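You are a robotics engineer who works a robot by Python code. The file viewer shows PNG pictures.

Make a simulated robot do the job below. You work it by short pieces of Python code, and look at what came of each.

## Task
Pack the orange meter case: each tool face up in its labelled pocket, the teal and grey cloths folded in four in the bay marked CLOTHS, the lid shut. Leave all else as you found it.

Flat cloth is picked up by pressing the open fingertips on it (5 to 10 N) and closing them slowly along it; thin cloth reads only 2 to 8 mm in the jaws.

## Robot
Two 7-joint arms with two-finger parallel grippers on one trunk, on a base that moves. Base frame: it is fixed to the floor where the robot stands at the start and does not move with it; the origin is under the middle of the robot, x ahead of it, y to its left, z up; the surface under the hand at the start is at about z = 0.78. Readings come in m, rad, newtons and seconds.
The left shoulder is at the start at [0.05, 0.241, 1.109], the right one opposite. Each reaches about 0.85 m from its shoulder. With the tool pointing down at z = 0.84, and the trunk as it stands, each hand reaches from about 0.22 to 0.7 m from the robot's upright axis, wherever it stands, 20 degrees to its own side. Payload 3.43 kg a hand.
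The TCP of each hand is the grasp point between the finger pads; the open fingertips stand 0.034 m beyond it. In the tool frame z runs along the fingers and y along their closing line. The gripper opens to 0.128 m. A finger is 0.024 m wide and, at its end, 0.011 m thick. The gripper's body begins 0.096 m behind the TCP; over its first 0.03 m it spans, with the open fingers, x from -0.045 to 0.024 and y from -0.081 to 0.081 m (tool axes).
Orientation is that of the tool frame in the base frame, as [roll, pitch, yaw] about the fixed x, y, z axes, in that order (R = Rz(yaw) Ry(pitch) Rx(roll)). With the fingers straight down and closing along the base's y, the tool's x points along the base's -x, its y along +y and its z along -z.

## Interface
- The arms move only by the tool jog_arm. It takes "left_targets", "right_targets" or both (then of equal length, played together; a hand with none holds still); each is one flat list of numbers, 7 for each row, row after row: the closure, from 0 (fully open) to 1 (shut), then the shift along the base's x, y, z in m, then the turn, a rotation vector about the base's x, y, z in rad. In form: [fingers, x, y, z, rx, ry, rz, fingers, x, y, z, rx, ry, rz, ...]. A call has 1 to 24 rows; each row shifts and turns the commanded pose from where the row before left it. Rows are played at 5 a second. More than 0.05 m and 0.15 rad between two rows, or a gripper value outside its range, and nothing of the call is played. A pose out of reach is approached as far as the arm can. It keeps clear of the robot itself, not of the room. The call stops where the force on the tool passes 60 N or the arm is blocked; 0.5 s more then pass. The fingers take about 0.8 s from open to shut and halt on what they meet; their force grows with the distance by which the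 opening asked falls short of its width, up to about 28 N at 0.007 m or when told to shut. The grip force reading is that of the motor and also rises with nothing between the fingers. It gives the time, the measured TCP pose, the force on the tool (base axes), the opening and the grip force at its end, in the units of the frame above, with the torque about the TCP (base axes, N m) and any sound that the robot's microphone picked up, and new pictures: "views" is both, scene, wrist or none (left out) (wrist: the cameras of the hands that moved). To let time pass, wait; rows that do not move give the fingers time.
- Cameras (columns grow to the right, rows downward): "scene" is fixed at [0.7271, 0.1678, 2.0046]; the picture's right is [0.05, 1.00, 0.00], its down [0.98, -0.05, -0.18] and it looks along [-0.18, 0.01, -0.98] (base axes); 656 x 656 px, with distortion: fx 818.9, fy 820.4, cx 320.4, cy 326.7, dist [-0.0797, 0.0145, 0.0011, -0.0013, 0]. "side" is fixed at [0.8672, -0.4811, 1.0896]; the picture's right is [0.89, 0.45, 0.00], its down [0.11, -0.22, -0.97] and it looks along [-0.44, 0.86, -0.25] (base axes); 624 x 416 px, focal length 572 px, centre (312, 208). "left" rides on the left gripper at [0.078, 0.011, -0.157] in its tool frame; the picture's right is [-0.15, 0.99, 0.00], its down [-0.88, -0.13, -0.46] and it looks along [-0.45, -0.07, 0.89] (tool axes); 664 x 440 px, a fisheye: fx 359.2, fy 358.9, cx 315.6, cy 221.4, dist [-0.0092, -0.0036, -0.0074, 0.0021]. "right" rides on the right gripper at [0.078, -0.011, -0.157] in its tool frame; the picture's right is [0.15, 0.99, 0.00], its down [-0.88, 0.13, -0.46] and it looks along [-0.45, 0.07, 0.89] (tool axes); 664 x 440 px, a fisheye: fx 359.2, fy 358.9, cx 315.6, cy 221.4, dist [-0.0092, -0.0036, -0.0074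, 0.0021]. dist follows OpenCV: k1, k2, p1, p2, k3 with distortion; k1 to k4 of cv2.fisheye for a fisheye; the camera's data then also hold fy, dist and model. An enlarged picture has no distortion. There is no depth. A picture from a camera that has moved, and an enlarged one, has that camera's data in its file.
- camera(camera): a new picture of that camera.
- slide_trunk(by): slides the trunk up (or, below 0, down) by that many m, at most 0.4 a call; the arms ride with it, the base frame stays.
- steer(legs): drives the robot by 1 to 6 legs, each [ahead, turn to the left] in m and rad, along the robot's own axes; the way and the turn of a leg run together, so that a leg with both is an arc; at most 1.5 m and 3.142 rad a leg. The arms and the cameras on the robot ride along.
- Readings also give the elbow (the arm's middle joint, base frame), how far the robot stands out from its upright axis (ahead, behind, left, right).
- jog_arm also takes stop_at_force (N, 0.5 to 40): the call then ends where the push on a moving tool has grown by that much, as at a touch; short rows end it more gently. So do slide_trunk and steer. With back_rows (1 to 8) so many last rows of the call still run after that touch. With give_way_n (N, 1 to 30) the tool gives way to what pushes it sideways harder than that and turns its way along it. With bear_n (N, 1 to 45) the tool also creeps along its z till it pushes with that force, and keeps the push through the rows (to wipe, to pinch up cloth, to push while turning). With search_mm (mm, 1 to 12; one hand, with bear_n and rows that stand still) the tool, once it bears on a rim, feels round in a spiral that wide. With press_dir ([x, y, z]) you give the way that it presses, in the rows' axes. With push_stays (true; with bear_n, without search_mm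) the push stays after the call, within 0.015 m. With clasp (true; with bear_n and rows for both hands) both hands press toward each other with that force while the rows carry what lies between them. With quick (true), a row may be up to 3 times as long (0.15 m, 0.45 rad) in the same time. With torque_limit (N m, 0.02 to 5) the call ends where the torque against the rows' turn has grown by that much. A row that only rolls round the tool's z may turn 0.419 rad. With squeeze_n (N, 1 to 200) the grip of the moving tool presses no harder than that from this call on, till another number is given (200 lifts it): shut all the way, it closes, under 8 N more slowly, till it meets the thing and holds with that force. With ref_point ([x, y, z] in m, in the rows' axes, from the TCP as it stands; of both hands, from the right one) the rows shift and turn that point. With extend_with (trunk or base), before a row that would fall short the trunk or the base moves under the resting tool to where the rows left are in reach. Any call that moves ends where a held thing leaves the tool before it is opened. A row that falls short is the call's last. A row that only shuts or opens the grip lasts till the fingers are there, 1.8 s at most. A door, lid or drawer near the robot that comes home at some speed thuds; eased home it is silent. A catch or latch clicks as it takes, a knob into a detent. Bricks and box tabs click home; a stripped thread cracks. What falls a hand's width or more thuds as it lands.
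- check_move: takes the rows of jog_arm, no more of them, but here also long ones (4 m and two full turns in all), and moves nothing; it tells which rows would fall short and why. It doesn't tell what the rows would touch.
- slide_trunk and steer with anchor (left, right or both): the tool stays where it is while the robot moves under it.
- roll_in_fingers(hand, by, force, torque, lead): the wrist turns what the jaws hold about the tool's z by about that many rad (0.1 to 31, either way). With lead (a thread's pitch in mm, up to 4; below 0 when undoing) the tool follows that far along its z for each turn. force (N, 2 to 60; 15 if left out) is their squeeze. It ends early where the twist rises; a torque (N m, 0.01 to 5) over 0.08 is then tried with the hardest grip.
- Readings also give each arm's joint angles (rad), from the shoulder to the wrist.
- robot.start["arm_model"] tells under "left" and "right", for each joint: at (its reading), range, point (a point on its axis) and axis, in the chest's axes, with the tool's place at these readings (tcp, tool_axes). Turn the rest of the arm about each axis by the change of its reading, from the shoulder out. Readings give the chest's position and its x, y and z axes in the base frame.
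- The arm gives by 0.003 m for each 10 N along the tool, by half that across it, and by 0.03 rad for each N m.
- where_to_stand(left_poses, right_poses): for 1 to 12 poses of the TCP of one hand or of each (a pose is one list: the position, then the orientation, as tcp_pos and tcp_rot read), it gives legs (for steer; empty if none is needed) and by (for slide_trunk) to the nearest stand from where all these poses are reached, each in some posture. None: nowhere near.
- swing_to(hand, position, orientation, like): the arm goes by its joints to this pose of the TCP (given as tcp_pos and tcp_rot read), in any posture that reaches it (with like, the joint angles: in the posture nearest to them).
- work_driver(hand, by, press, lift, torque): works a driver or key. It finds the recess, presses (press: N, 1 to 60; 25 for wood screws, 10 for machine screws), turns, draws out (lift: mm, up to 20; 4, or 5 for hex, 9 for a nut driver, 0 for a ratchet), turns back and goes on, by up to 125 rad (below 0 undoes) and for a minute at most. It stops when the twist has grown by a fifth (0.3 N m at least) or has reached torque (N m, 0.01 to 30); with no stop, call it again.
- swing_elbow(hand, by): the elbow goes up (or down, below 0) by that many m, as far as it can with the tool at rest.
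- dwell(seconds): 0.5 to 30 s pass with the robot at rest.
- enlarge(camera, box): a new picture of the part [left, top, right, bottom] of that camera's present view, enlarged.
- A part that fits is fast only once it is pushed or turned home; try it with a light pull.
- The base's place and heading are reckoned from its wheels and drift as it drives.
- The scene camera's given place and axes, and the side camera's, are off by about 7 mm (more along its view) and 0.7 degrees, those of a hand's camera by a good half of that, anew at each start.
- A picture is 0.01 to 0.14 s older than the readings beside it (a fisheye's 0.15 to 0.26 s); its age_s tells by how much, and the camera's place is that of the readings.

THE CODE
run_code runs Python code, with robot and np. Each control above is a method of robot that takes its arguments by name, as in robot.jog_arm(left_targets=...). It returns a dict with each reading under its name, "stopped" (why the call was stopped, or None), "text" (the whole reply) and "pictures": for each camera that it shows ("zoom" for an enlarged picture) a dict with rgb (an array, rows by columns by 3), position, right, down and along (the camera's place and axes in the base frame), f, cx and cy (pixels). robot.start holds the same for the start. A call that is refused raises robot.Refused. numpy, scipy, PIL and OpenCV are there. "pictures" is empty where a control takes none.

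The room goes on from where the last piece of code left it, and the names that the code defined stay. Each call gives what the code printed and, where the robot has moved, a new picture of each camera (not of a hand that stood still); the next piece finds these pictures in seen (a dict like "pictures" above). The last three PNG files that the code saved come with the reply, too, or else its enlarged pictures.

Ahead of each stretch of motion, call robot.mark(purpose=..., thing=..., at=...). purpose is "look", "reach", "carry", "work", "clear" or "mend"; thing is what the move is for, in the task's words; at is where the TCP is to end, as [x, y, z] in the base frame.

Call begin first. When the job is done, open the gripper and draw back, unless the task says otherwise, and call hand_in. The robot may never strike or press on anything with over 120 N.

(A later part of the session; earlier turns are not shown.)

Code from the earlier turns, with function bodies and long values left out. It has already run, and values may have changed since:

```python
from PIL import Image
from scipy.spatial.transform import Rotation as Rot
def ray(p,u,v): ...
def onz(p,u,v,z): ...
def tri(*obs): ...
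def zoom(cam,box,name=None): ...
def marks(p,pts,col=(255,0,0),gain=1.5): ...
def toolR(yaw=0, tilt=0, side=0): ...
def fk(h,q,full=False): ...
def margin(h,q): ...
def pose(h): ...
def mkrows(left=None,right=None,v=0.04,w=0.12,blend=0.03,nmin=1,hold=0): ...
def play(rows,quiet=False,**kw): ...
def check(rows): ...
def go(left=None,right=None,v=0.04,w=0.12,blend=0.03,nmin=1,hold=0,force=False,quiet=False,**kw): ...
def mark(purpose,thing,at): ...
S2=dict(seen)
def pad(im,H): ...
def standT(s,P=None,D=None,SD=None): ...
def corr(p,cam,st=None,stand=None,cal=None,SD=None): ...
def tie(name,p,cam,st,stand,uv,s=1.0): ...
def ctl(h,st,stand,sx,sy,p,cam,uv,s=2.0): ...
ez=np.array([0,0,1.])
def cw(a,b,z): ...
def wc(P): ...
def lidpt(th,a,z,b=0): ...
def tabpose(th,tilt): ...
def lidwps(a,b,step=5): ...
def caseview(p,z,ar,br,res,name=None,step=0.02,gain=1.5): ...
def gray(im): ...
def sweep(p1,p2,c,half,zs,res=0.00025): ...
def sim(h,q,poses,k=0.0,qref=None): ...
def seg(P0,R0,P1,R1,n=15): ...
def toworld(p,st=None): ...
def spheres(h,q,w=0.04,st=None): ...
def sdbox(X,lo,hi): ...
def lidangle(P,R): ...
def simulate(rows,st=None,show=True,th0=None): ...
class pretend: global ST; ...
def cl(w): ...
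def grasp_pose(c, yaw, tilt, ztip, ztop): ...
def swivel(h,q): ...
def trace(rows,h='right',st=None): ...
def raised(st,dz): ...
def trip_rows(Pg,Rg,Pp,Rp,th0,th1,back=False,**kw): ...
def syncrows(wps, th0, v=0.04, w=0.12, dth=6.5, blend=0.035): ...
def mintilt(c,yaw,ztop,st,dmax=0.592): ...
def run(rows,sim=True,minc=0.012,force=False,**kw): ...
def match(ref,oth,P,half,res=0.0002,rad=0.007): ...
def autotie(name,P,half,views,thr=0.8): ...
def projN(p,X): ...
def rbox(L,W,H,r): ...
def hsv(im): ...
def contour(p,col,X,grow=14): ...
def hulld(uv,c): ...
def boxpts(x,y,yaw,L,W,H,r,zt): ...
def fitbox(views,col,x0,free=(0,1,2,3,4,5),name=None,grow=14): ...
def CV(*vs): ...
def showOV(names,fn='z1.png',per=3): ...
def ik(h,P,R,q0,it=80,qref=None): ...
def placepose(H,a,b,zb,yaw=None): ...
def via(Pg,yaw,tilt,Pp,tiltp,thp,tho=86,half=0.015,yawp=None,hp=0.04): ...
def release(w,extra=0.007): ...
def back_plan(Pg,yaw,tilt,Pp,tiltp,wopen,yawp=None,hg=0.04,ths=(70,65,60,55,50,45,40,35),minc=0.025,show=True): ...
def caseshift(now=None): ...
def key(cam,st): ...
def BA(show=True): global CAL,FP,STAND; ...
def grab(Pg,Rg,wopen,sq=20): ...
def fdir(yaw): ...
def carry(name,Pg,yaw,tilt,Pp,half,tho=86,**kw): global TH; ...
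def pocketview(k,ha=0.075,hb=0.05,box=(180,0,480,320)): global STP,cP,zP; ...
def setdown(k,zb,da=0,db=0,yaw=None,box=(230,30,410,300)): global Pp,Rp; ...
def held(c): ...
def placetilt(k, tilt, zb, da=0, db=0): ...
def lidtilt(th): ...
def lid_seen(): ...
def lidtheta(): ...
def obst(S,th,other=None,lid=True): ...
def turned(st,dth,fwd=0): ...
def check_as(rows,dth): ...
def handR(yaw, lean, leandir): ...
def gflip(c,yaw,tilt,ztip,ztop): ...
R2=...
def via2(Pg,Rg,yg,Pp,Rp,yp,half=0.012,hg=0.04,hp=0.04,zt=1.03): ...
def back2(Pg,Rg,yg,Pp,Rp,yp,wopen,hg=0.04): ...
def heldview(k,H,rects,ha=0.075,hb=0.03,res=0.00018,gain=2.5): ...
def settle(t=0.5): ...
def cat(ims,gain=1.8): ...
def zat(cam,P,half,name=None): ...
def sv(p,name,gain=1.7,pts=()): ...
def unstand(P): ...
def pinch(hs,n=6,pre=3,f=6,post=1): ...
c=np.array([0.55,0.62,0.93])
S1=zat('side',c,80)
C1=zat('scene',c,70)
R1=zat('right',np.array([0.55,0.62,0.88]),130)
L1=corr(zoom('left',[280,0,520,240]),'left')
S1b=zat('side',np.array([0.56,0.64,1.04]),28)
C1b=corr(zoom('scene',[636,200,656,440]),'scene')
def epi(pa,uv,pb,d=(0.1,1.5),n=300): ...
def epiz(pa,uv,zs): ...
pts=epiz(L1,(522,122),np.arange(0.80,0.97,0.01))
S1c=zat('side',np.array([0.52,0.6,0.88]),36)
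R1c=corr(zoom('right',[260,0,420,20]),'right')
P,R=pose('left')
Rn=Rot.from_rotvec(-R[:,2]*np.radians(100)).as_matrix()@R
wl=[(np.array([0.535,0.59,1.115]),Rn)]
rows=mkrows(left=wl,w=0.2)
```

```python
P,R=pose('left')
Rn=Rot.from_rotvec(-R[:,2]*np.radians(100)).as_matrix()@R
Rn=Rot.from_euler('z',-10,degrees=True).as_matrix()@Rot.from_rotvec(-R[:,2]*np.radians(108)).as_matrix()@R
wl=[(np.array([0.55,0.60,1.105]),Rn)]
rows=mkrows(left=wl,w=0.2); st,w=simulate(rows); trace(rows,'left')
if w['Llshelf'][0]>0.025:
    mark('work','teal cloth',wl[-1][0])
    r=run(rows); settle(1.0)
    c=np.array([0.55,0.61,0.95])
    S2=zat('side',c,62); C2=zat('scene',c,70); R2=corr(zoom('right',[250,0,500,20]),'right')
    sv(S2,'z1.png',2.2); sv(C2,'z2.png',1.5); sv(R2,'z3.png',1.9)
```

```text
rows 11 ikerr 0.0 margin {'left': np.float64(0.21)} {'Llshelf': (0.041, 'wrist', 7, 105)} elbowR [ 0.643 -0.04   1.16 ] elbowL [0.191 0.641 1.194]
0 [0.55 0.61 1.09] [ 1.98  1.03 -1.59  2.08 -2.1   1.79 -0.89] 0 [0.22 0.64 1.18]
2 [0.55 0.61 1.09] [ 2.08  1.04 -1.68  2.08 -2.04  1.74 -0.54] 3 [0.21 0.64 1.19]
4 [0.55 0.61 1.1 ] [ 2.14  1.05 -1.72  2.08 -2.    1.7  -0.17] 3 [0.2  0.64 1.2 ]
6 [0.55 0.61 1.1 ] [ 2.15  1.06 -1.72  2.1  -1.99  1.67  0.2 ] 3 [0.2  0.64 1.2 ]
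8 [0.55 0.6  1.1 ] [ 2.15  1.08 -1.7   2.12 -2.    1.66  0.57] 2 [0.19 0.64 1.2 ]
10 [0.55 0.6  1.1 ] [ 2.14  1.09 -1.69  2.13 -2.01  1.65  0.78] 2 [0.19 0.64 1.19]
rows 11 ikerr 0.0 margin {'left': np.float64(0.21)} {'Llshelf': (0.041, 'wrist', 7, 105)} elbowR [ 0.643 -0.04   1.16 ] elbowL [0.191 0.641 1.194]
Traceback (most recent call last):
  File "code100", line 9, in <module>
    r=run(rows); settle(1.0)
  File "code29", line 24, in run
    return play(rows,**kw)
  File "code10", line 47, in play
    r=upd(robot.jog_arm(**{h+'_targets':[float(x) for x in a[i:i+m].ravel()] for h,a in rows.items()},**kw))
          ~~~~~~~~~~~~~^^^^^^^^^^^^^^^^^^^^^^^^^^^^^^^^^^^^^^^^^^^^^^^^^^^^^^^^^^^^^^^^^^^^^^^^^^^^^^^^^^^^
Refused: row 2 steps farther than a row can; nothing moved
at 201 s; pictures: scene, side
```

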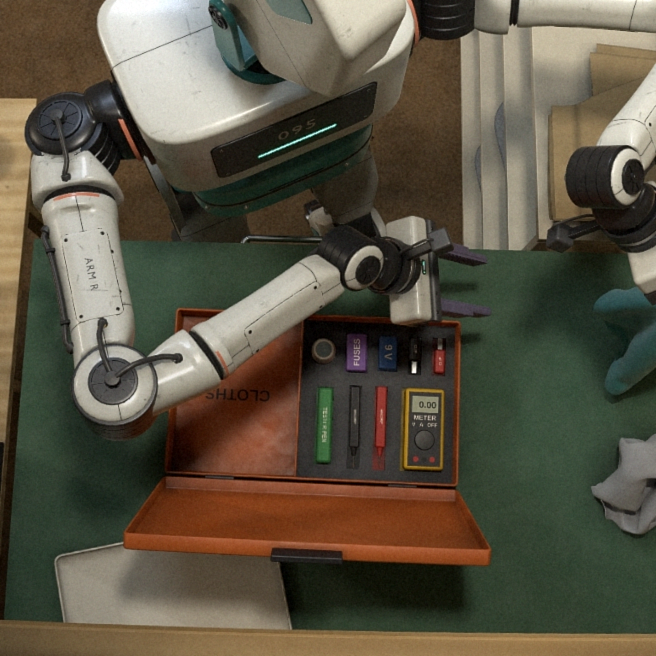

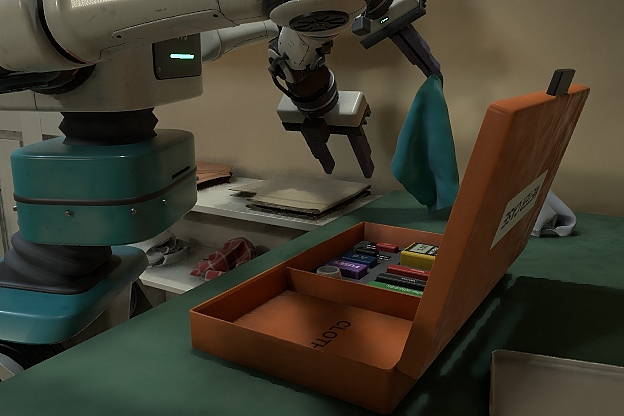

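```python
rows=mkrows(left=wl,w=0.14)
mark('work','teal cloth',wl[-1][0])
r=run(rows); settle(1.0)
c=np.array([0.55,0.61,0.95])
S2=zat('side',c,62); C2=zat('scene',c,70); R2=corr(zoom('right',[250,0,500,20]),'right')
sv(S2,'z1.png',2.2); sv(C2,'z2.png',1.5); sv(R2,'z3.png',1.9)
```

```text
rows 15 ikerr 0.0 margin {'left': np.float64(0.21)} {'Llshelf': (0.041, 'wrist', 10, 105)} elbowR [ 0.643 -0.04   1.16 ] elbowL [0.19  0.64  1.196]
t 204.9 stopped: None
  left [0.5496 0.6001 1.105 ] z [ 0.51  0.57 -0.65] F [4.1, -0.3, 2.1] w 0.0045 g 17.8 elbow [0.218, 0.647, 1.143] q [ 1.74  1.06 -1.22  2.14 -2.13  1.84  0.7 ]
   ["left joints allow a turn about the tool's z of: [3.84, -2.443]"]
at 206 s; pictures: scene, left, side, z1.png, z2.png, z3.png
```

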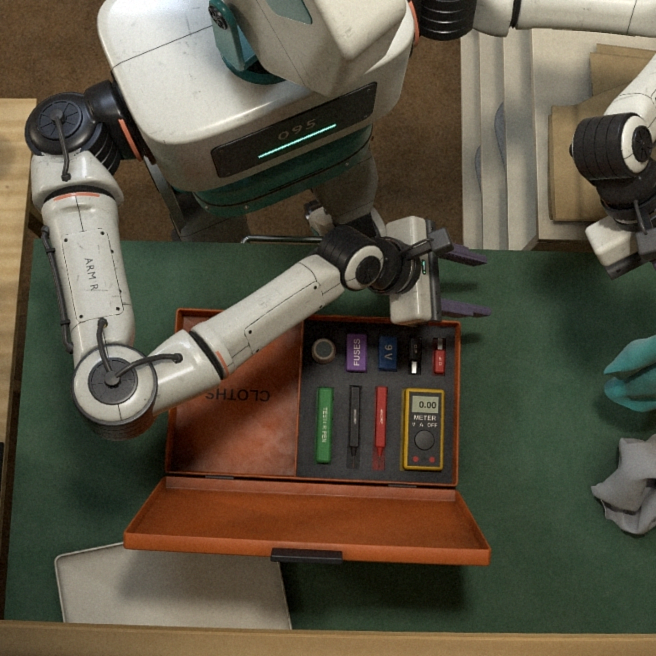

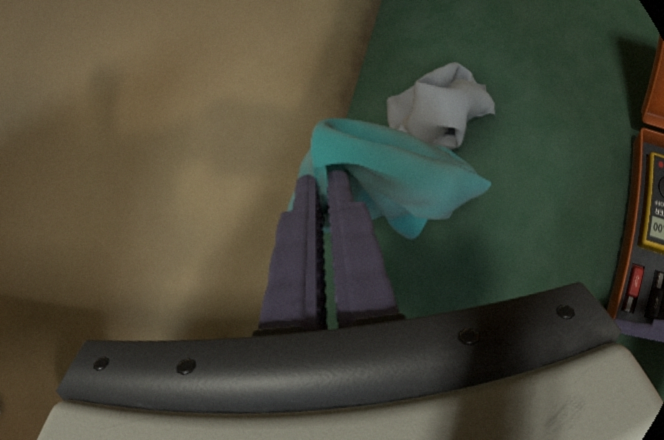

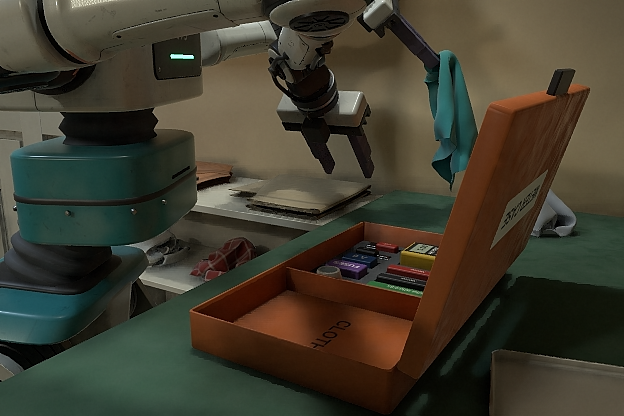

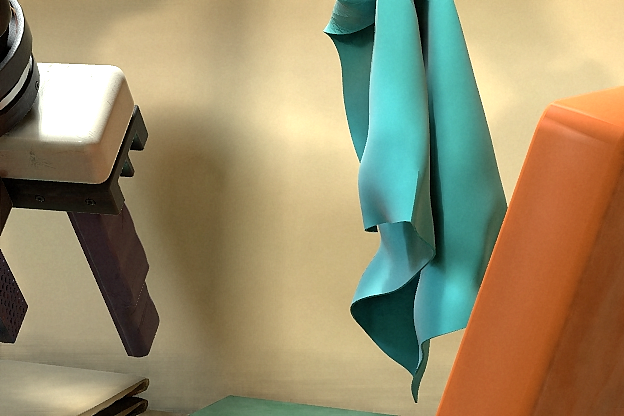

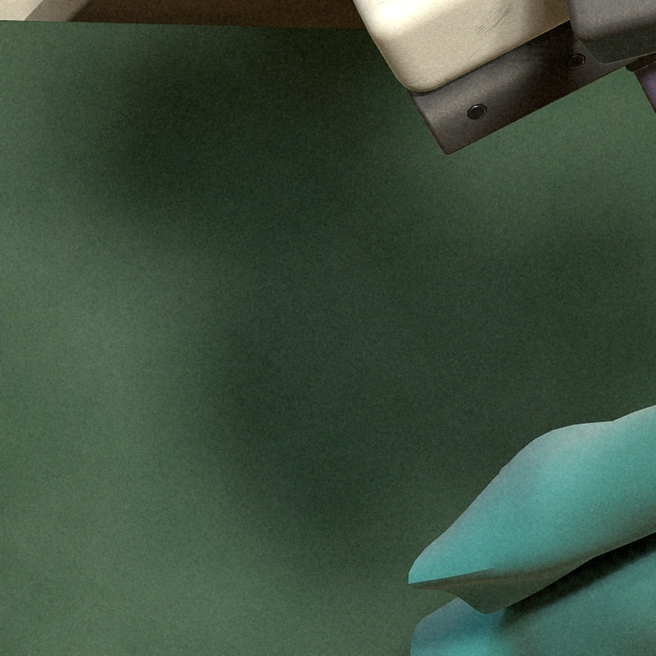

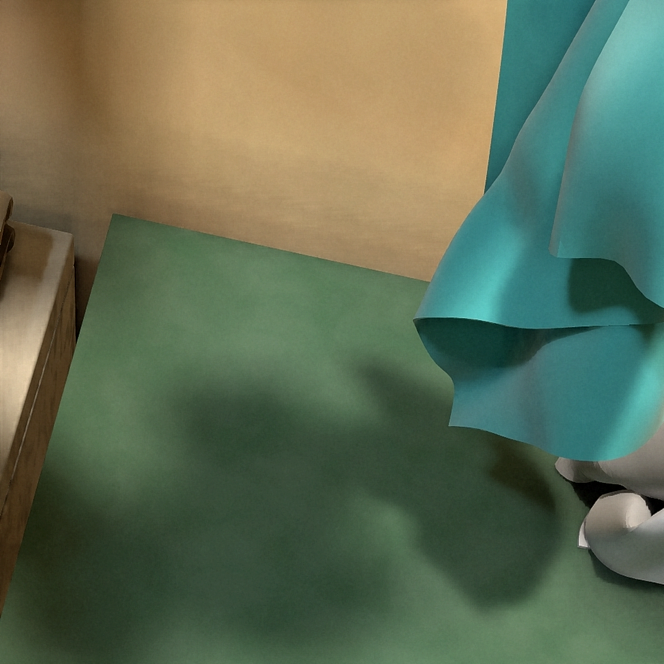

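```python
S2=corr(zoom('side',[395,35,505,195]),'side'); sv(S2,'z1.png',2.2)
S2b=corr(zoom('side',[420,115,485,175]),'side'); 
L2=corr(zoom('left',[280,70,510,300]),'left'); sv(L2,'z2.png',2.0)
R2b=corr(zoom('right',[350,0,520,10]),'right')
Image.fromarray(cat([marks(S2b,[],gain=2.2),marks(R2b,[],gain=1.8)])).save('z3.png')
```

```text
at 206 s; pictures: z1.png, z2.png, z3.png
```

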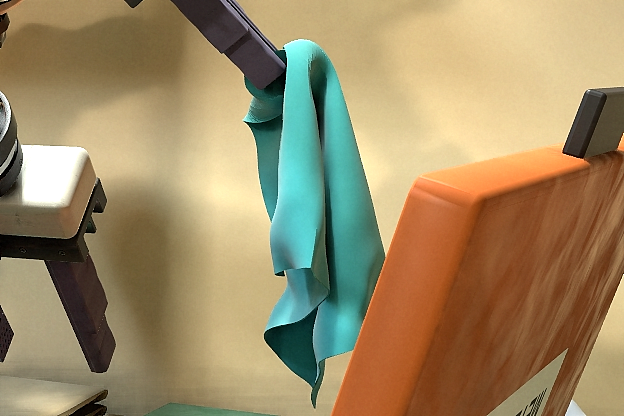

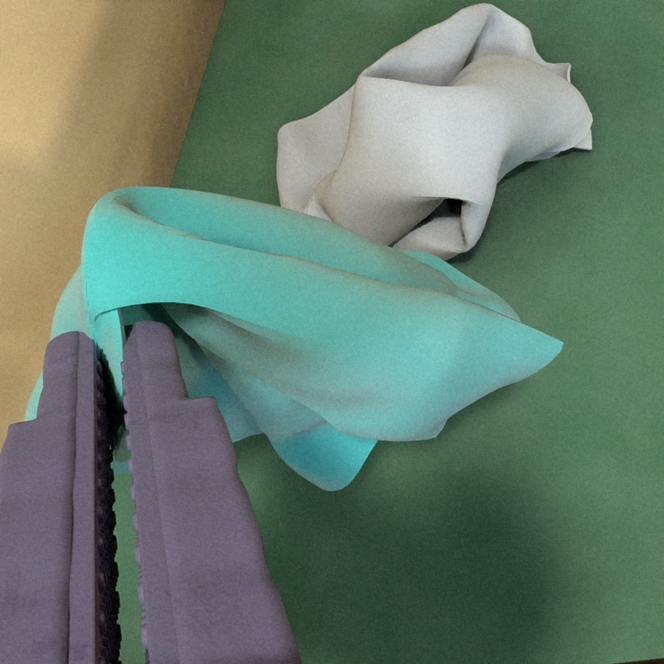

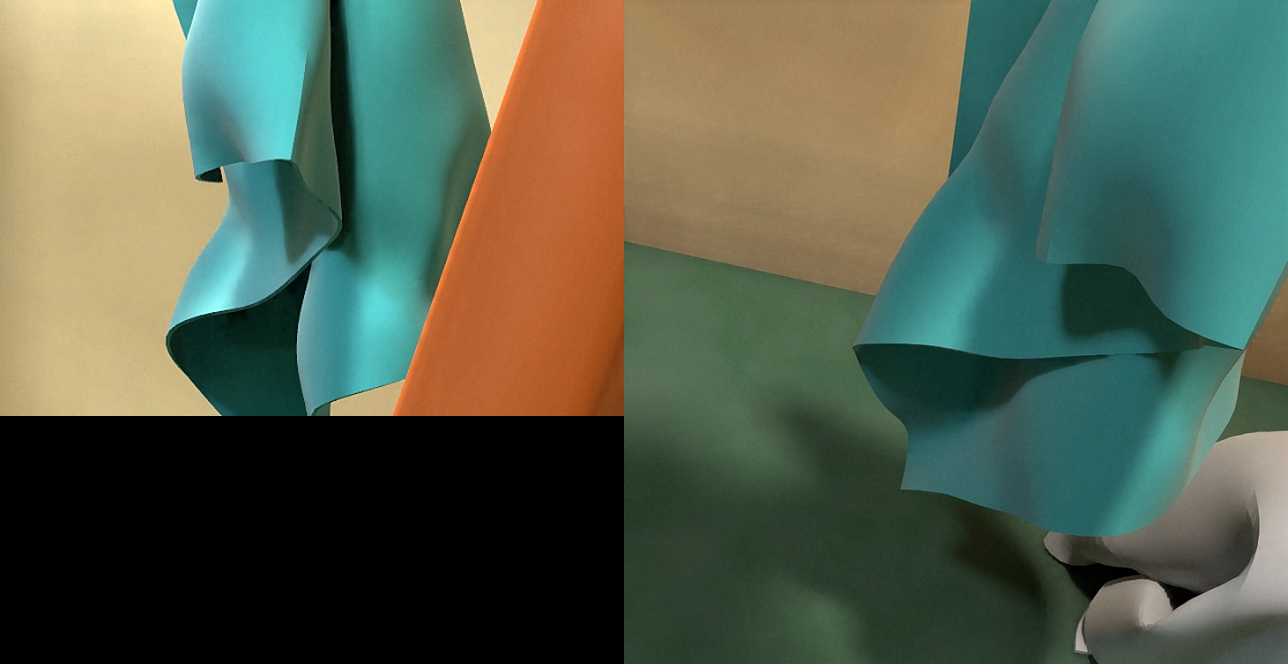

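```python
P,R=pose('left'); tip=P+R[:,2]*0.03; print('pinch',tip.round(3))
H={}
H['q0']=tri((S2b,196,178),(R2b,420,260),(L2,435,438))
H['q0b']=tri((S2b,196,178),(R2b,420,260))
H['mid']=tri((S2b,292,161),(R2b,503,266))
H['tip']=tri((S2b,340,228),(R2b,618,349),(L2,562,345))
H['tip2']=tri((S2b,168,340),(R2b,230,347),(L2,335,490))
H['tip2b']=tri((S2b,168,340),(R2b,230,347))
H['K']=tri((S2,316,408),(R2b,278,488))
for k,(X,e) in H.items(): print(k,X.round(4),e,'dist',np.linalg.norm(X-tip).round(3))
L2b=corr(zoom('left',[270,110,380,250]),'left'); sv(L2b,'z1.png',2.4)
S2c=corr(zoom('side',[415,40,475,110]),'side'); sv(S2c,'z2.png',2.4)
```

```text
pinch [0.565 0.617 1.086]
q0 [0.5882 0.5801 0.9434] [0.0011, 0.0017, 0.0012] dist 0.149
q0b [0.5881 0.5839 0.9424] [0.0003, 0.0003] dist 0.149
mid [0.6106 0.5891 0.9447] [0.0041, 0.0041] dist 0.151
tip [0.6293 0.5526 0.9409] [0.0072, 0.0083, 0.007] dist 0.171
tip2 [0.5698 0.6278 0.8885] [0.0021, 0.0026, 0.0011] dist 0.197
tip2b [0.5693 0.6311 0.8875] [0.0021, 0.0021] dist 0.199
K [0.6094 0.6475 0.8322] [0.001, 0.001] dist 0.259
at 206 s; pictures: z1.png, z2.png
```

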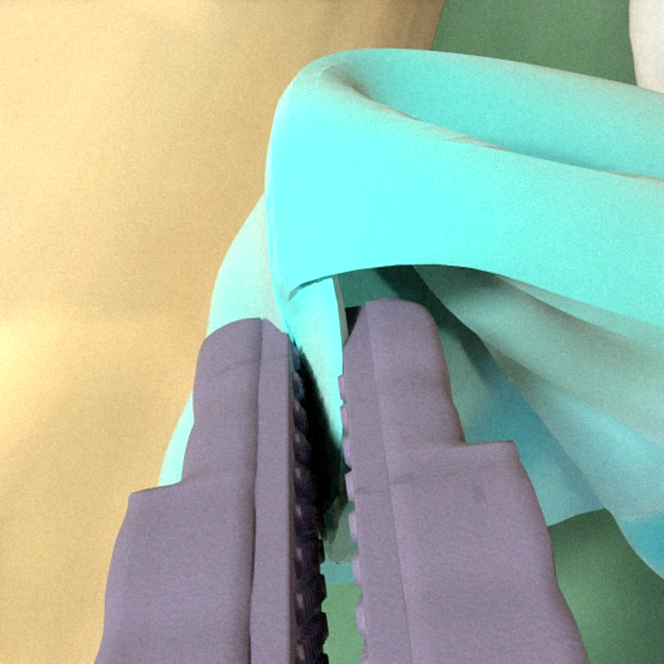

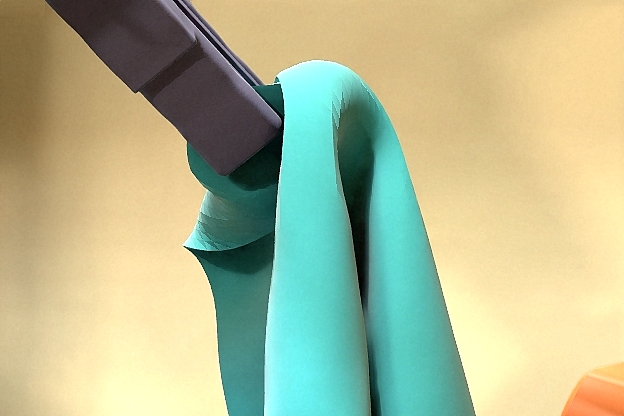

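```python
print([ (j['range']) for j in robot.start['arm_model']['right']['joints']] if 'joints' in robot.start['arm_model']['right'] else robot.start['arm_model']['right'].keys())
for Pq in([0.58,0.56,0.94],[0.56,0.50,0.94],[0.58,0.48,0.94]):
  for hd in(45,60,75,90):
    for ln in(65,80):
        rows=mkrows(right=[(np.array(Pq),handR(hd-180,ln,hd))])
        st,w=simulate(rows,show=False); q=np.array(st['right_joint angles'])
        print(Pq,hd,ln,q.round(2),'margin',margin('right',q).min().round(2),'elbow',toworld(fk('right',q,True)[2][3],st).round(2),check(rows)[:60])
```

```text
dict_keys(['at', 'range', 'point', 'axis', 'slides', 'tcp', 'tool_axes'])
[0.58, 0.56, 0.94] 45 65 [ 1.58 -0.4  -1.82  1.19 -2.66  1.17  1.64] margin 0.0 elbow [0.55 0.13 1.11] right hand would fall short: row 8, 9 (row 8: the arm would 
[0.58, 0.56, 0.94] 45 80 [ 1.6  -0.4  -2.05  1.23 -2.86  1.23  1.99] margin 0.0 elbow [0.55 0.13 1.11] right hand would fall short: row 8, 9, 10 (row 8: the arm wo
[0.58, 0.56, 0.94] 60 65 [ 1.71 -0.32 -1.93  1.33 -2.63  0.85  1.68] margin 0.08 elbow [0.57 0.11 1.14] every row is in reach
[0.58, 0.56, 0.94] 60 80 [ 1.86 -0.4  -2.29  1.38 -2.86  0.95  2.36] margin 0.0 elbow [0.54 0.12 1.18] right hand would fall short: row 6, 7, 8, 9 (row 6: joint 5 
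[0.58, 0.56, 0.94] 75 65 [ 1.48 -0.14 -1.69  1.36 -2.63  0.64  1.16] margin 0.23 elbow [0.6  0.07 1.08] every row is in reach
[0.58, 0.56, 0.94] 75 80 [ 0.53 -0.37 -0.78  1.39 -2.86  0.62 -0.03] margin 0.0 elbow [0.44 0.07 0.87] right hand would fall short: row 5, 6, 7 (row 5: joint 5 at 
[0.58, 0.56, 0.94] 90 65 [ 1.58 -0.1  -1.82  1.26 -2.1   0.26  0.67] margin 0.3 elbow [0.61 0.06 1.11] every row is in reach
[0.58, 0.56, 0.94] 90 80 [ 1.11 -0.04 -1.39  1.29 -2.43  0.24  0.38] margin 0.36 elbow [0.59 0.03 0.98] every row is in reach
[0.56, 0.5, 0.94] 45 65 [ 1.86 -0.39 -1.99  1.54 -2.51  1.21  1.98] margin 0.01 elbow [0.54 0.12 1.18] every row is in reach
[0.56, 0.5, 0.94] 45 80 [ 1.71 -0.4  -2.08  1.55 -2.86  1.4   2.12] margin 0.0 elbow [0.55 0.13 1.14] right hand would fall short: row 9, 10 (row 9: the arm would
[0.56, 0.5, 0.94] 60 65 [ 1.76 -0.19 -1.94  1.66 -2.71  1.    1.81] margin 0.16 elbow [0.59 0.08 1.16] every row is in reach
[0.56, 0.5, 0.94] 60 80 [ 2.02 -0.4  -2.33  1.68 -2.86  1.11  2.53] margin 0.0 elbow [0.53 0.12 1.22] right hand would fall short: row 6, 7, 8, 9 (row 6: joint 5 
[0.56, 0.5, 0.94] 75 65 [ 1.43  0.03 -1.65  1.68 -2.74  0.8   1.21] margin 0.13 elbow [0.62 0.02 1.06] every row is in reach
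[0.56, 0.5, 0.94] 75 80 [ 0.3  -0.33 -0.73  1.7  -2.86  0.76 -0.19] margin 0.0 elbow [0.39 0.04 0.84] right hand would fall short: row 6, 7 (row 6: joint 5 at its
[0.56, 0.5, 0.94] 90 65 [ 1.49  0.1  -1.7   1.59 -2.4   0.43  0.84] margin 0.46 elbow [0.63 0.   1.08] every row is in reach
[0.56, 0.5, 0.94] 90 80 [ 0.97  0.12 -1.29  1.61 -2.58  0.39  0.42] margin 0.28 elbow [ 0.59 -0.03  0.94] every row is in reach
[0.58, 0.48, 0.94] 45 65 [ 1.9  -0.32 -2.03  1.62 -2.52  1.18  2.02] margin 0.08 elbow [0.56 0.11 1.19] every row is in reach
[0.58, 0.48, 0.94] 45 80 [ 1.84 -0.4  -2.18  1.63 -2.81  1.36  2.26] margin 0.0 elbow [0.54 0.12 1.17] right hand would fall short: row 9, 10 (row 9: the arm would
[0.58, 0.48, 0.94] 60 65 [ 1.71 -0.08 -1.91  1.72 -2.75  1.    1.74] margin 0.11 elbow [0.61 0.05 1.15] every row is in reach
[0.58, 0.48, 0.94] 60 80 [ 2.1  -0.4  -2.42  1.75 -2.86  1.11  2.67] margin 0.0 elbow [0.52 0.11 1.24] right hand would fall short: row 6, 7, 8, 9 (row 6: joint 5 
[0.58, 0.48, 0.94] 75 65 [ 1.4   0.11 -1.61  1.72 -2.72  0.78  1.14] margin 0.14 elbow [ 0.63 -0.    1.05] every row is in reach
[0.58, 0.48, 0.94] 75 80 [ 0.4  -0.18 -0.78  1.74 -2.86  0.75 -0.05] margin 0.0 elbow [0.44 0.01 0.84] right hand would fall short: row 6, 7 (row 6: joint 5 at its
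[0.58, 0.48, 0.94] 90 65 [ 1.53  0.17 -1.73  1.63 -2.36  0.37  0.82] margin 0.5 elbow [ 0.64 -0.02  1.09] every row is in reach
[0.58, 0.48, 0.94] 90 80 [ 1.    0.2  -1.31  1.64 -2.51  0.35  0.39] margin 0.35 elbow [ 0.6  -0.05  0.95] every row is in reach
at 206 s; pictures: scene, side
```

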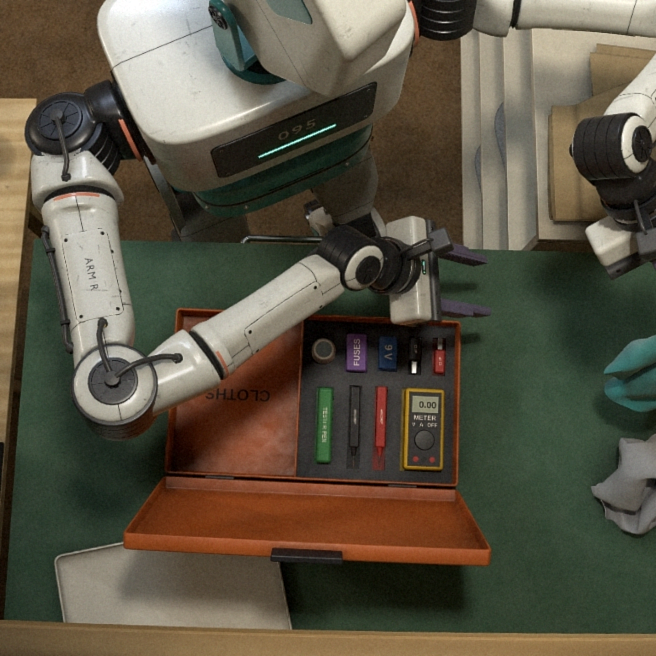

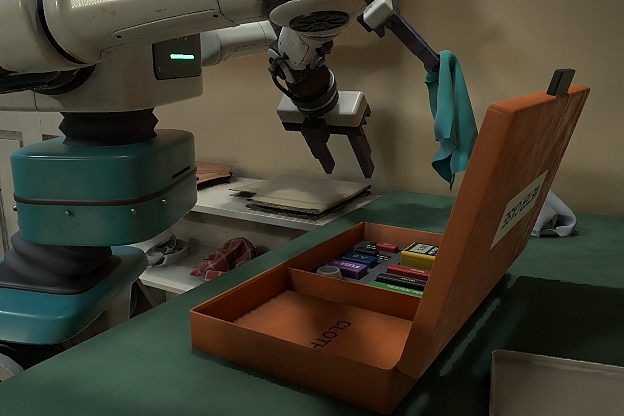

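```python
P,R=pose('left')
def yawlean(R):
    z=R[:,2]; ln=np.degrees(np.arccos(-z[2])); ld=np.degrees(np.arctan2(z[1],z[0])); R0=handR(0,ln,ld)@toolR(0).T
    M=R0.T@R; return np.degrees(np.arctan2(-M[1,0],-M[0,0])),ln,ld
y0,l0,d0=yawlean(R); print(y0,l0,d0)
wl=[(np.array([0.53,0.575,1.09]),handR(y0+70,44,62))]
wr=[(np.array([0.525,0.42,0.945]),handR(-100,65,80),cl(0.04))]
rows=mkrows(left=wl,right=wr,w=0.135); st,w=simulate(rows); trace(rows,'left'); trace(rows,'right'); print(check(rows))
```

```text
-167.23868067073167 49.83694864887807 47.905966072379925
rows 11 ikerr 0.0 margin {'left': np.float64(0.2), 'right': np.float64(0.12)} {'Llshelf': (-0.002, 'elbow', 10, 105)} elbowR [ 0.632 -0.049  1.007] elbowL [0.21  0.611 1.259]
0 [0.55 0.6  1.1 ] [ 1.82  1.07 -1.32  2.13 -2.11  1.8   0.78] -8 [0.21 0.65 1.15]
2 [0.54 0.59 1.1 ] [ 1.97  1.05 -1.5   2.14 -2.06  1.8   1.07] -2 [0.21 0.64 1.18]
4 [0.54 0.59 1.1 ] [ 2.12  1.01 -1.67  2.13 -1.99  1.78  1.38] 4 [0.21 0.64 1.2 ]
6 [0.54 0.58 1.09] [ 2.25  0.97 -1.83  2.12 -1.91  1.75  1.67] 10 [0.21 0.63 1.22]
8 [0.53 0.58 1.09] [ 2.35  0.92 -1.95  2.1  -1.83  1.72  1.95] 15 [0.21 0.62 1.25]
10 [0.53 0.57 1.09] [ 2.42  0.89 -2.03  2.09 -1.77  1.68  2.1 ] 18 [0.21 0.61 1.26]
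0 [0.49 0.38 0.93] [ 1.74  0.23 -1.77  2.05 -2.14  0.76  0.96] 13 [ 0.64 -0.04  1.16]
2 [0.5  0.39 0.93] [ 1.69  0.24 -1.75  2.05 -2.28  0.77  1.04] 10 [ 0.65 -0.04  1.14]
4 [0.51 0.4  0.94] [ 1.62  0.25 -1.73  2.06 -2.42  0.79  1.11] 7 [ 0.65 -0.04  1.12]
6 [0.51 0.41 0.94] [ 1.51  0.25 -1.67  2.05 -2.56  0.84  1.11] 0 [ 0.65 -0.05  1.09]
8 [0.52 0.42 0.94] [ 1.36  0.26 -1.58  2.04 -2.68  0.89  1.07] -8 [ 0.64 -0.05  1.04]
10 [0.53 0.42 0.94] [ 1.23  0.25 -1.49  2.04 -2.74  0.92  0.99] -16 [ 0.63 -0.05  1.01]
every row is in reach
at 206 s; pictures: scene, side
```

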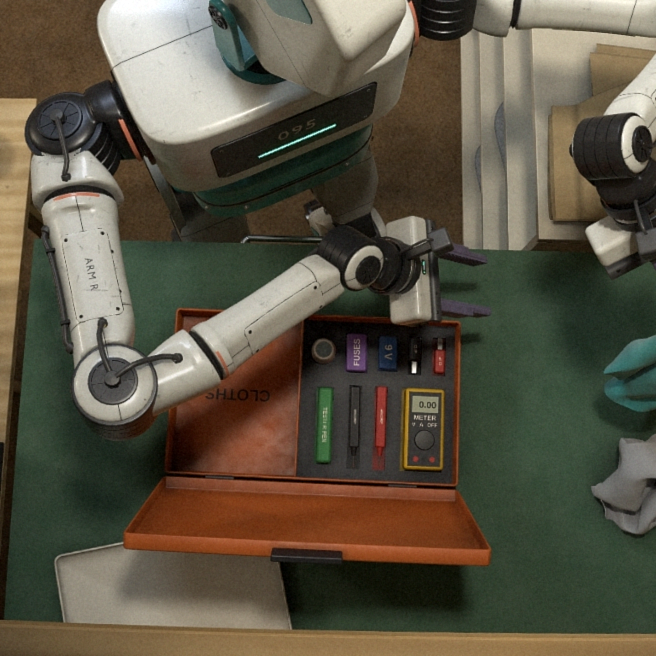

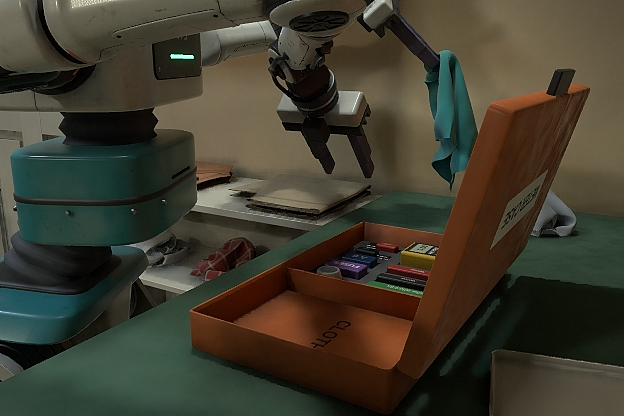

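```python
wl=[(np.array([0.535,0.585,1.08]),handR(y0+72,42,40))]
wr=[(np.array([0.525,0.42,0.94]),handR(-97,62,83),cl(0.04))]
rows=mkrows(left=wl,right=wr,w=0.135); st,w=simulate(rows)
if w['Llshelf'][0]>0.02:
    mark('work','teal cloth',wl[-1][0])
    r=run(rows); settle(1.0)
    c=np.array([0.56,0.59,0.94])
    S3=zat('side',c,62); L3=corr(zoom('left',[200,60,460,320]),'left'); R3=corr(zoom('right',[220,0,470,30]),'right')
    sv(S3,'z1.png',2.2); sv(L3,'z2.png',1.8); sv(R3,'z3.png',1.9)
```

```text
rows 12 ikerr 0.0 margin {'left': np.float64(0.21), 'right': np.float64(0.25)} {'Llshelf': (0.033, 'wrist', 11, 105)} elbowR [ 0.639 -0.049  1.033] elbowL [0.176 0.648 1.168]
rows 12 ikerr 0.0 margin {'left': np.float64(0.21), 'right': np.float64(0.25)} {'Llshelf': (0.033, 'wrist', 11, 105)} elbowR [ 0.639 -0.049  1.033] elbowL [0.176 0.648 1.168]
t 209.2 stopped: None
  left [0.5349 0.585  1.0796] z [ 0.52  0.43 -0.74] F [1.1, 2.6, 1.4] w 0.0045 g 18.0 elbow [0.203, 0.651, 1.12] q [ 1.58  1.11 -1.04  2.16 -2.    1.81  1.96]
  right [0.5249 0.4202 0.9396] z [ 0.11  0.88 -0.47] F [-1.2, -0.7, 0.4] w 0.039 g 0.1 elbow [0.647, -0.046, 1.084] q [ 1.5   0.26 -1.7   2.02 -2.66  0.77  1.18]
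   ["left joints allow a turn about the tool's z of: [5.061, -1.047]", "right joints allow a turn about the tool's z of: [2.967, -4.712]"]
at 212 s; pictures: scene, right, left, side, z1.png, z2.png, z3.png
```

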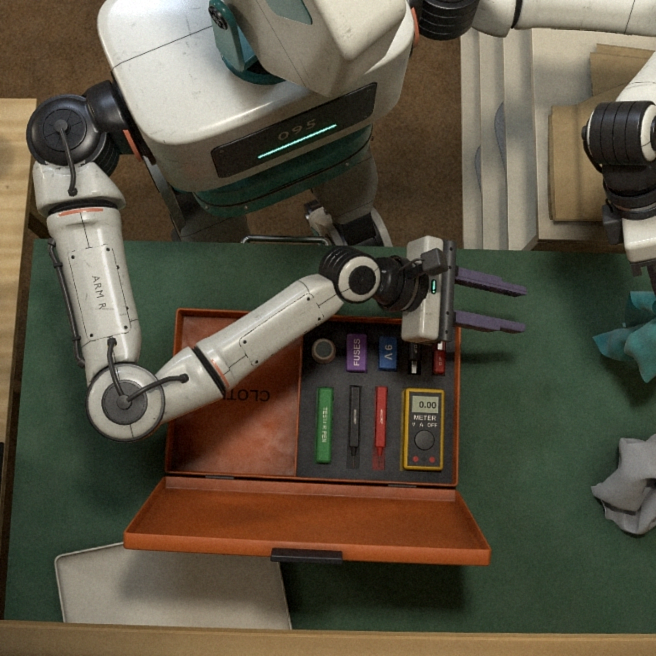

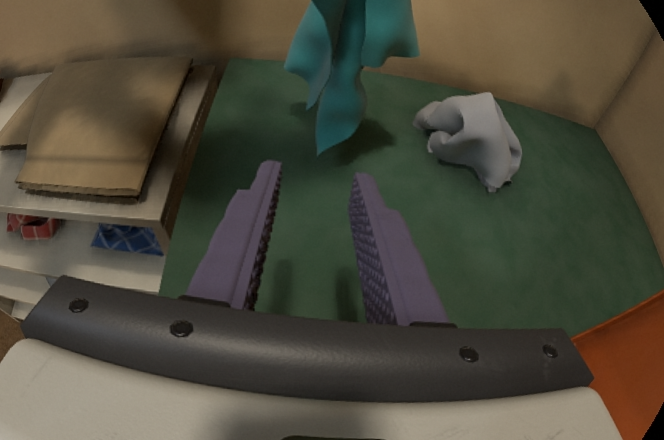

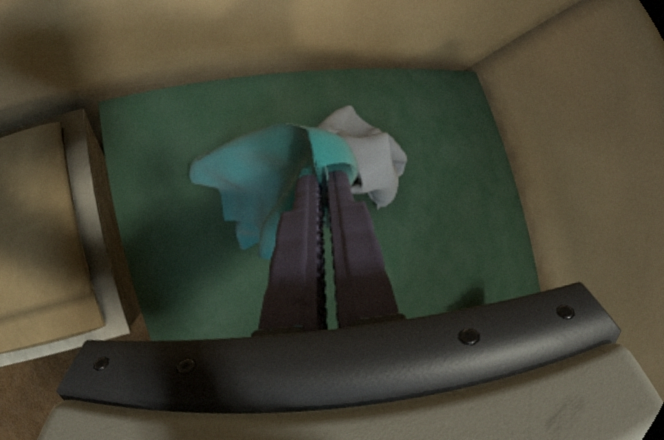

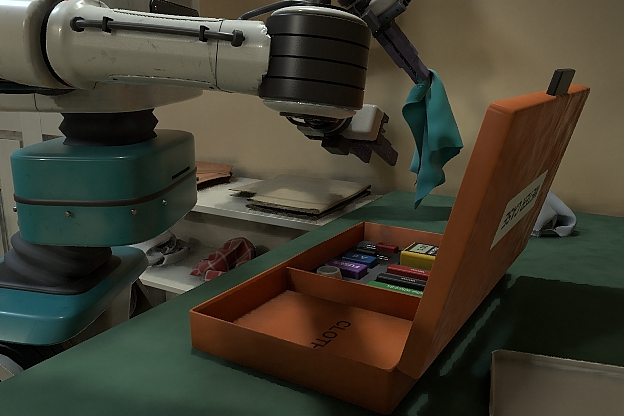

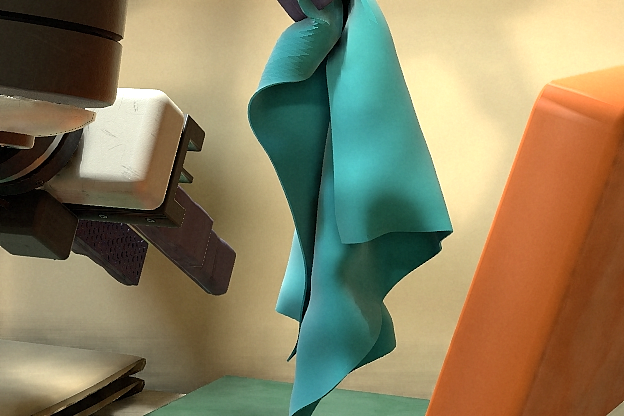

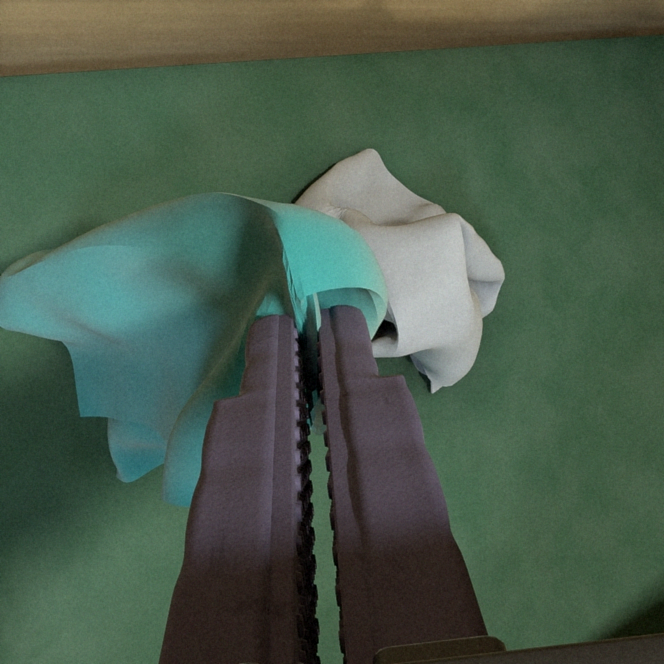

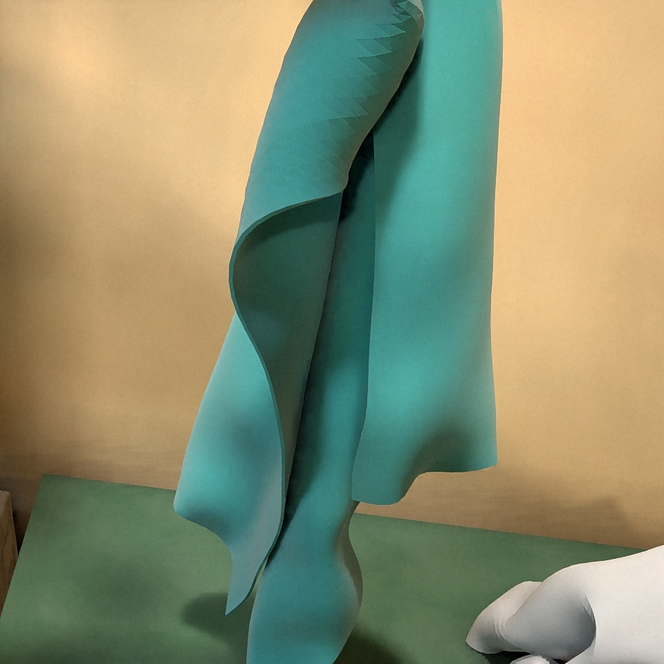

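```python
C3=zat('scene',np.array([0.57,0.58,0.92]),45); sv(C3,'z1.png',1.6)
H={}
H['Q']=tri((S3,342,244),(R3,352,499))
H['Q1']=tri((S3,366,242),(R3,398,503))
H['Q2']=tri((S3,392,231),(R3,420,473))
H['ridge']=tri((S3,452,231),(R3,497,464))
H['D']=tri((S3,288,362),(R3,226,615))
H['B0']=tri((S3,327,72),(R3,345,190))
H['curl']=tri((S3,249,105),(R3,231,270))
P,R=pose('left'); tip=P+R[:,2]*0.03
for k,(X,e) in H.items(): print(k,X.round(4),e,'dist',np.linalg.norm(X-tip).round(3))
S3b=zat('side',H['Q'][0]+ez*0.02,24); sv(S3b,'z2.png',2.2)
R3b=corr(zoom('right',[310,0,430,90]),'right'); sv(R3b,'z3.png',2.0)
```

```text
Q [0.5753 0.5946 0.9209] [0.0002, 0.0002] dist 0.139
Q1 [0.5908 0.5884 0.9243] [0.0001, 0.0001] dist 0.139
Q2 [0.6012 0.6034 0.9288] [0.0006, 0.0006] dist 0.138
ridge [0.6332 0.6124 0.9301] [0.0003, 0.0003] dist 0.152
D [0.5379 0.6239 0.842 ] [0.0008, 0.0008] dist 0.217
B0 [0.5556 0.6065 1.0115] [0.0057, 0.0057] dist 0.047
curl [0.5218 0.5731 0.9969] [0.0028, 0.0028] dist 0.071
at 212 s; pictures: z1.png, z2.png, z3.png
```

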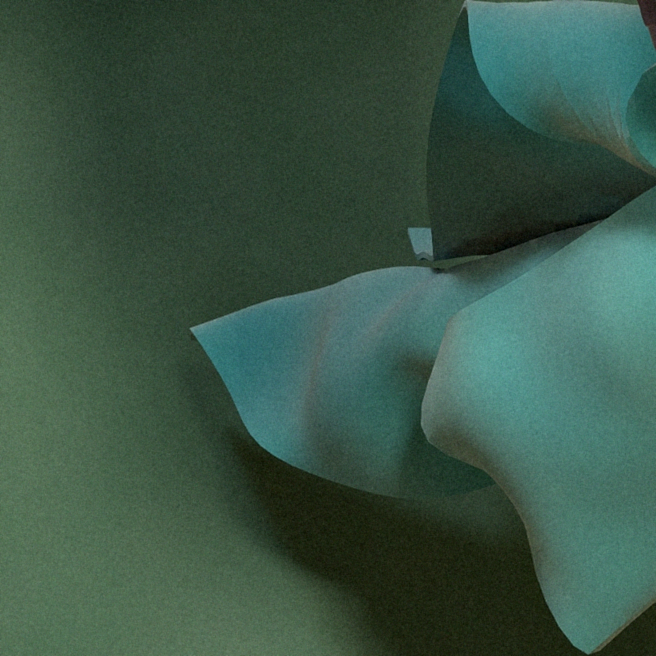

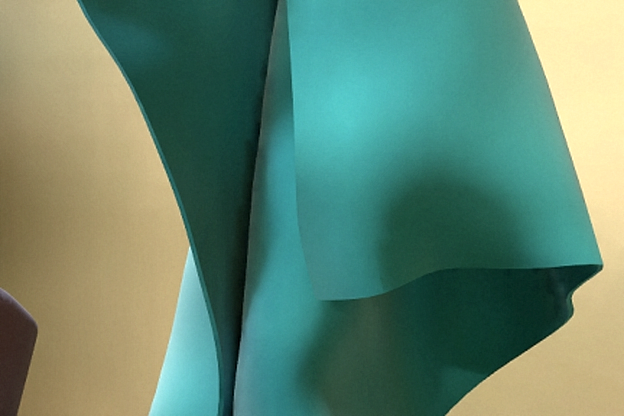

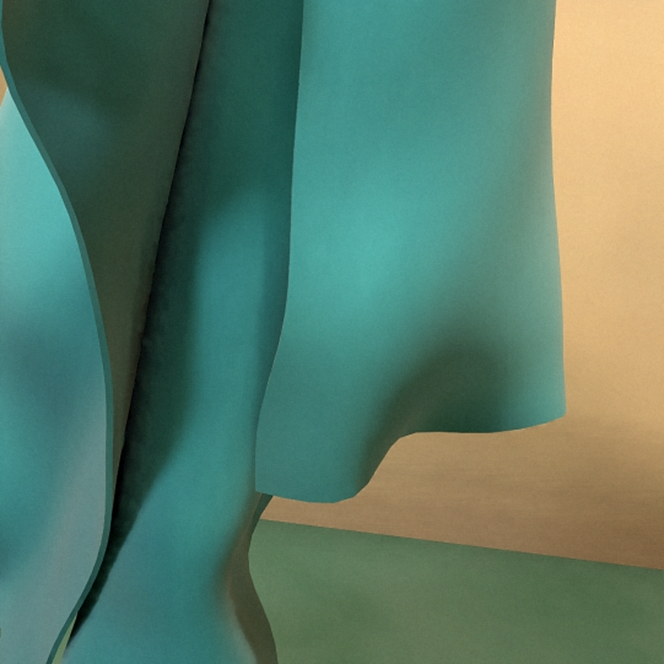

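```python
def airpose(T,hd,ln,depth=0.014):
    R=handR(hd-180,ln,hd); d=np.array([np.cos(np.radians(hd)),np.sin(np.radians(hd)),0]); tip=np.array(T)+R[:,2]*depth
    return tip-R[:,2]*0.034,R
T=np.array([0.5875,0.5925,0.939])
for hd,ln in((58,60),(62,60),(66,58)):
    Pq,Rq=airpose(T,hd,ln)
    rows=mkrows(right=[(Pq-Rq[:,2]*0.05,Rq),(Pq,Rq)]); st,w=simulate(rows); print(hd,ln,Pq.round(3),np.round(st['right_joint angles'],2),check(rows)[:200])
```

```text
rows 7 ikerr 0.0 margin {'right': np.float64(0.01)} {'Rarm': (0.015, 'cam', 4, 105), 'Llshelf': (0.035, 'wrist', 0, 105)} elbowR [0.55  0.126 1.136] elbowL [0.203 0.651 1.12 ]
58 60 [0.578 0.578 0.949] [ 1.69 -0.39 -1.84  1.18 -2.43  0.87  1.45] right hand would fall short: row 6, 7 (row 6: the arm would meet the robot's body; short by 0.007 m and 0.0 rad; no clear posture reaches the last pose from here; it does with the tool turned by [0.07
rows 6 ikerr 0.0 margin {'right': np.float64(0.06)} {'Rarm': (0.023, 'cam', 4, 105), 'Llshelf': (0.035, 'wrist', 0, 105)} elbowR [0.561 0.116 1.13 ] elbowL [0.203 0.651 1.12 ]
62 60 [0.579 0.577 0.949] [ 1.67 -0.34 -1.82  1.21 -2.44  0.81  1.38] every row is in reach
rows 6 ikerr 0.0 margin {'right': np.float64(0.1)} {'Rarm': (0.027, 'cam', 4, 105), 'Llshelf': (0.035, 'wrist', 0, 105)} elbowR [0.57  0.108 1.116] elbowL [0.203 0.651 1.12 ]
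66 58 [0.581 0.577 0.95 ] [ 1.61 -0.31 -1.73  1.2  -2.39  0.79  1.18] every row is in reach
at 212 s; pictures: scene, side
```

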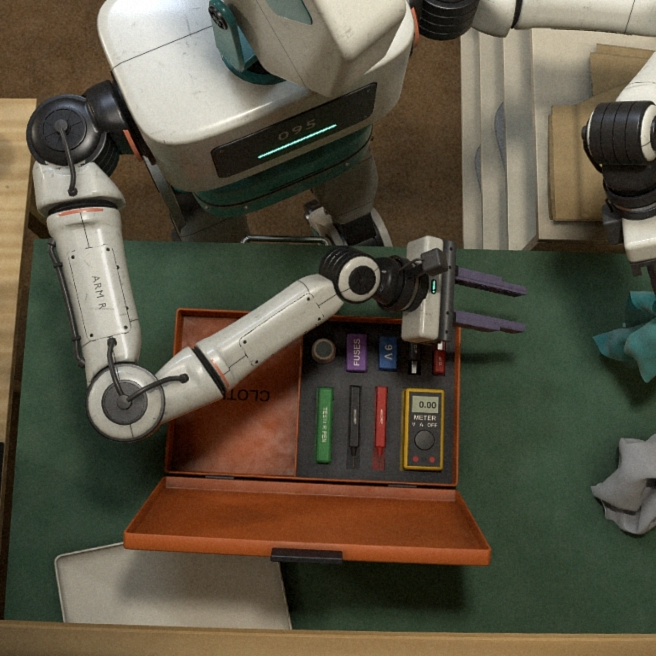

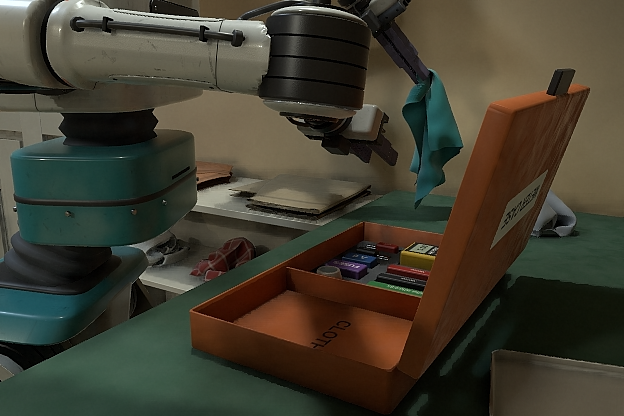

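```python
Pq,Rq=airpose(T,64,62)
d=np.array([np.cos(np.radians(64)),np.sin(np.radians(64)),0])
rows=mkrows(right=[(Pq-d*0.06,Rq),(Pq,Rq)],v=0.028,blend=0.02)
mark('reach','teal cloth',Pq)
r=run(rows,minc=0.018,squeeze_n=200); settle()
R4=corr(zoom('right',[240,80,400,240]),'right'); sv(R4,'z1.png',2.0)
C4=zat('scene',T,40); sv(C4,'z2.png',1.6); S4=zat('side',T,28); sv(S4,'z3.png',2.2)
```

```text
rows 8 ikerr 0.0 margin {'right': np.float64(0.07)} {'Rarm': (0.034, 'cam', 7, 105), 'Llshelf': (0.035, 'wrist', 0, 105)} elbowR [0.562 0.113 1.142] elbowL [0.203 0.651 1.12 ]
t 214.3 stopped: None
  right [0.5796 0.5768 0.9487] z [ 0.39  0.79 -0.47] F [-2.1, -1.3, -1.0] w 0.039 g 0.0 elbow [0.572, 0.103, 1.076] q [ 1.46 -0.28 -1.62  1.25 -2.63  0.9   1.2 ]
   ["right joints allow a turn about the tool's z of: [0.698, -0.524]"]
at 215 s; pictures: scene, right, side, z1.png, z2.png, z3.png
```

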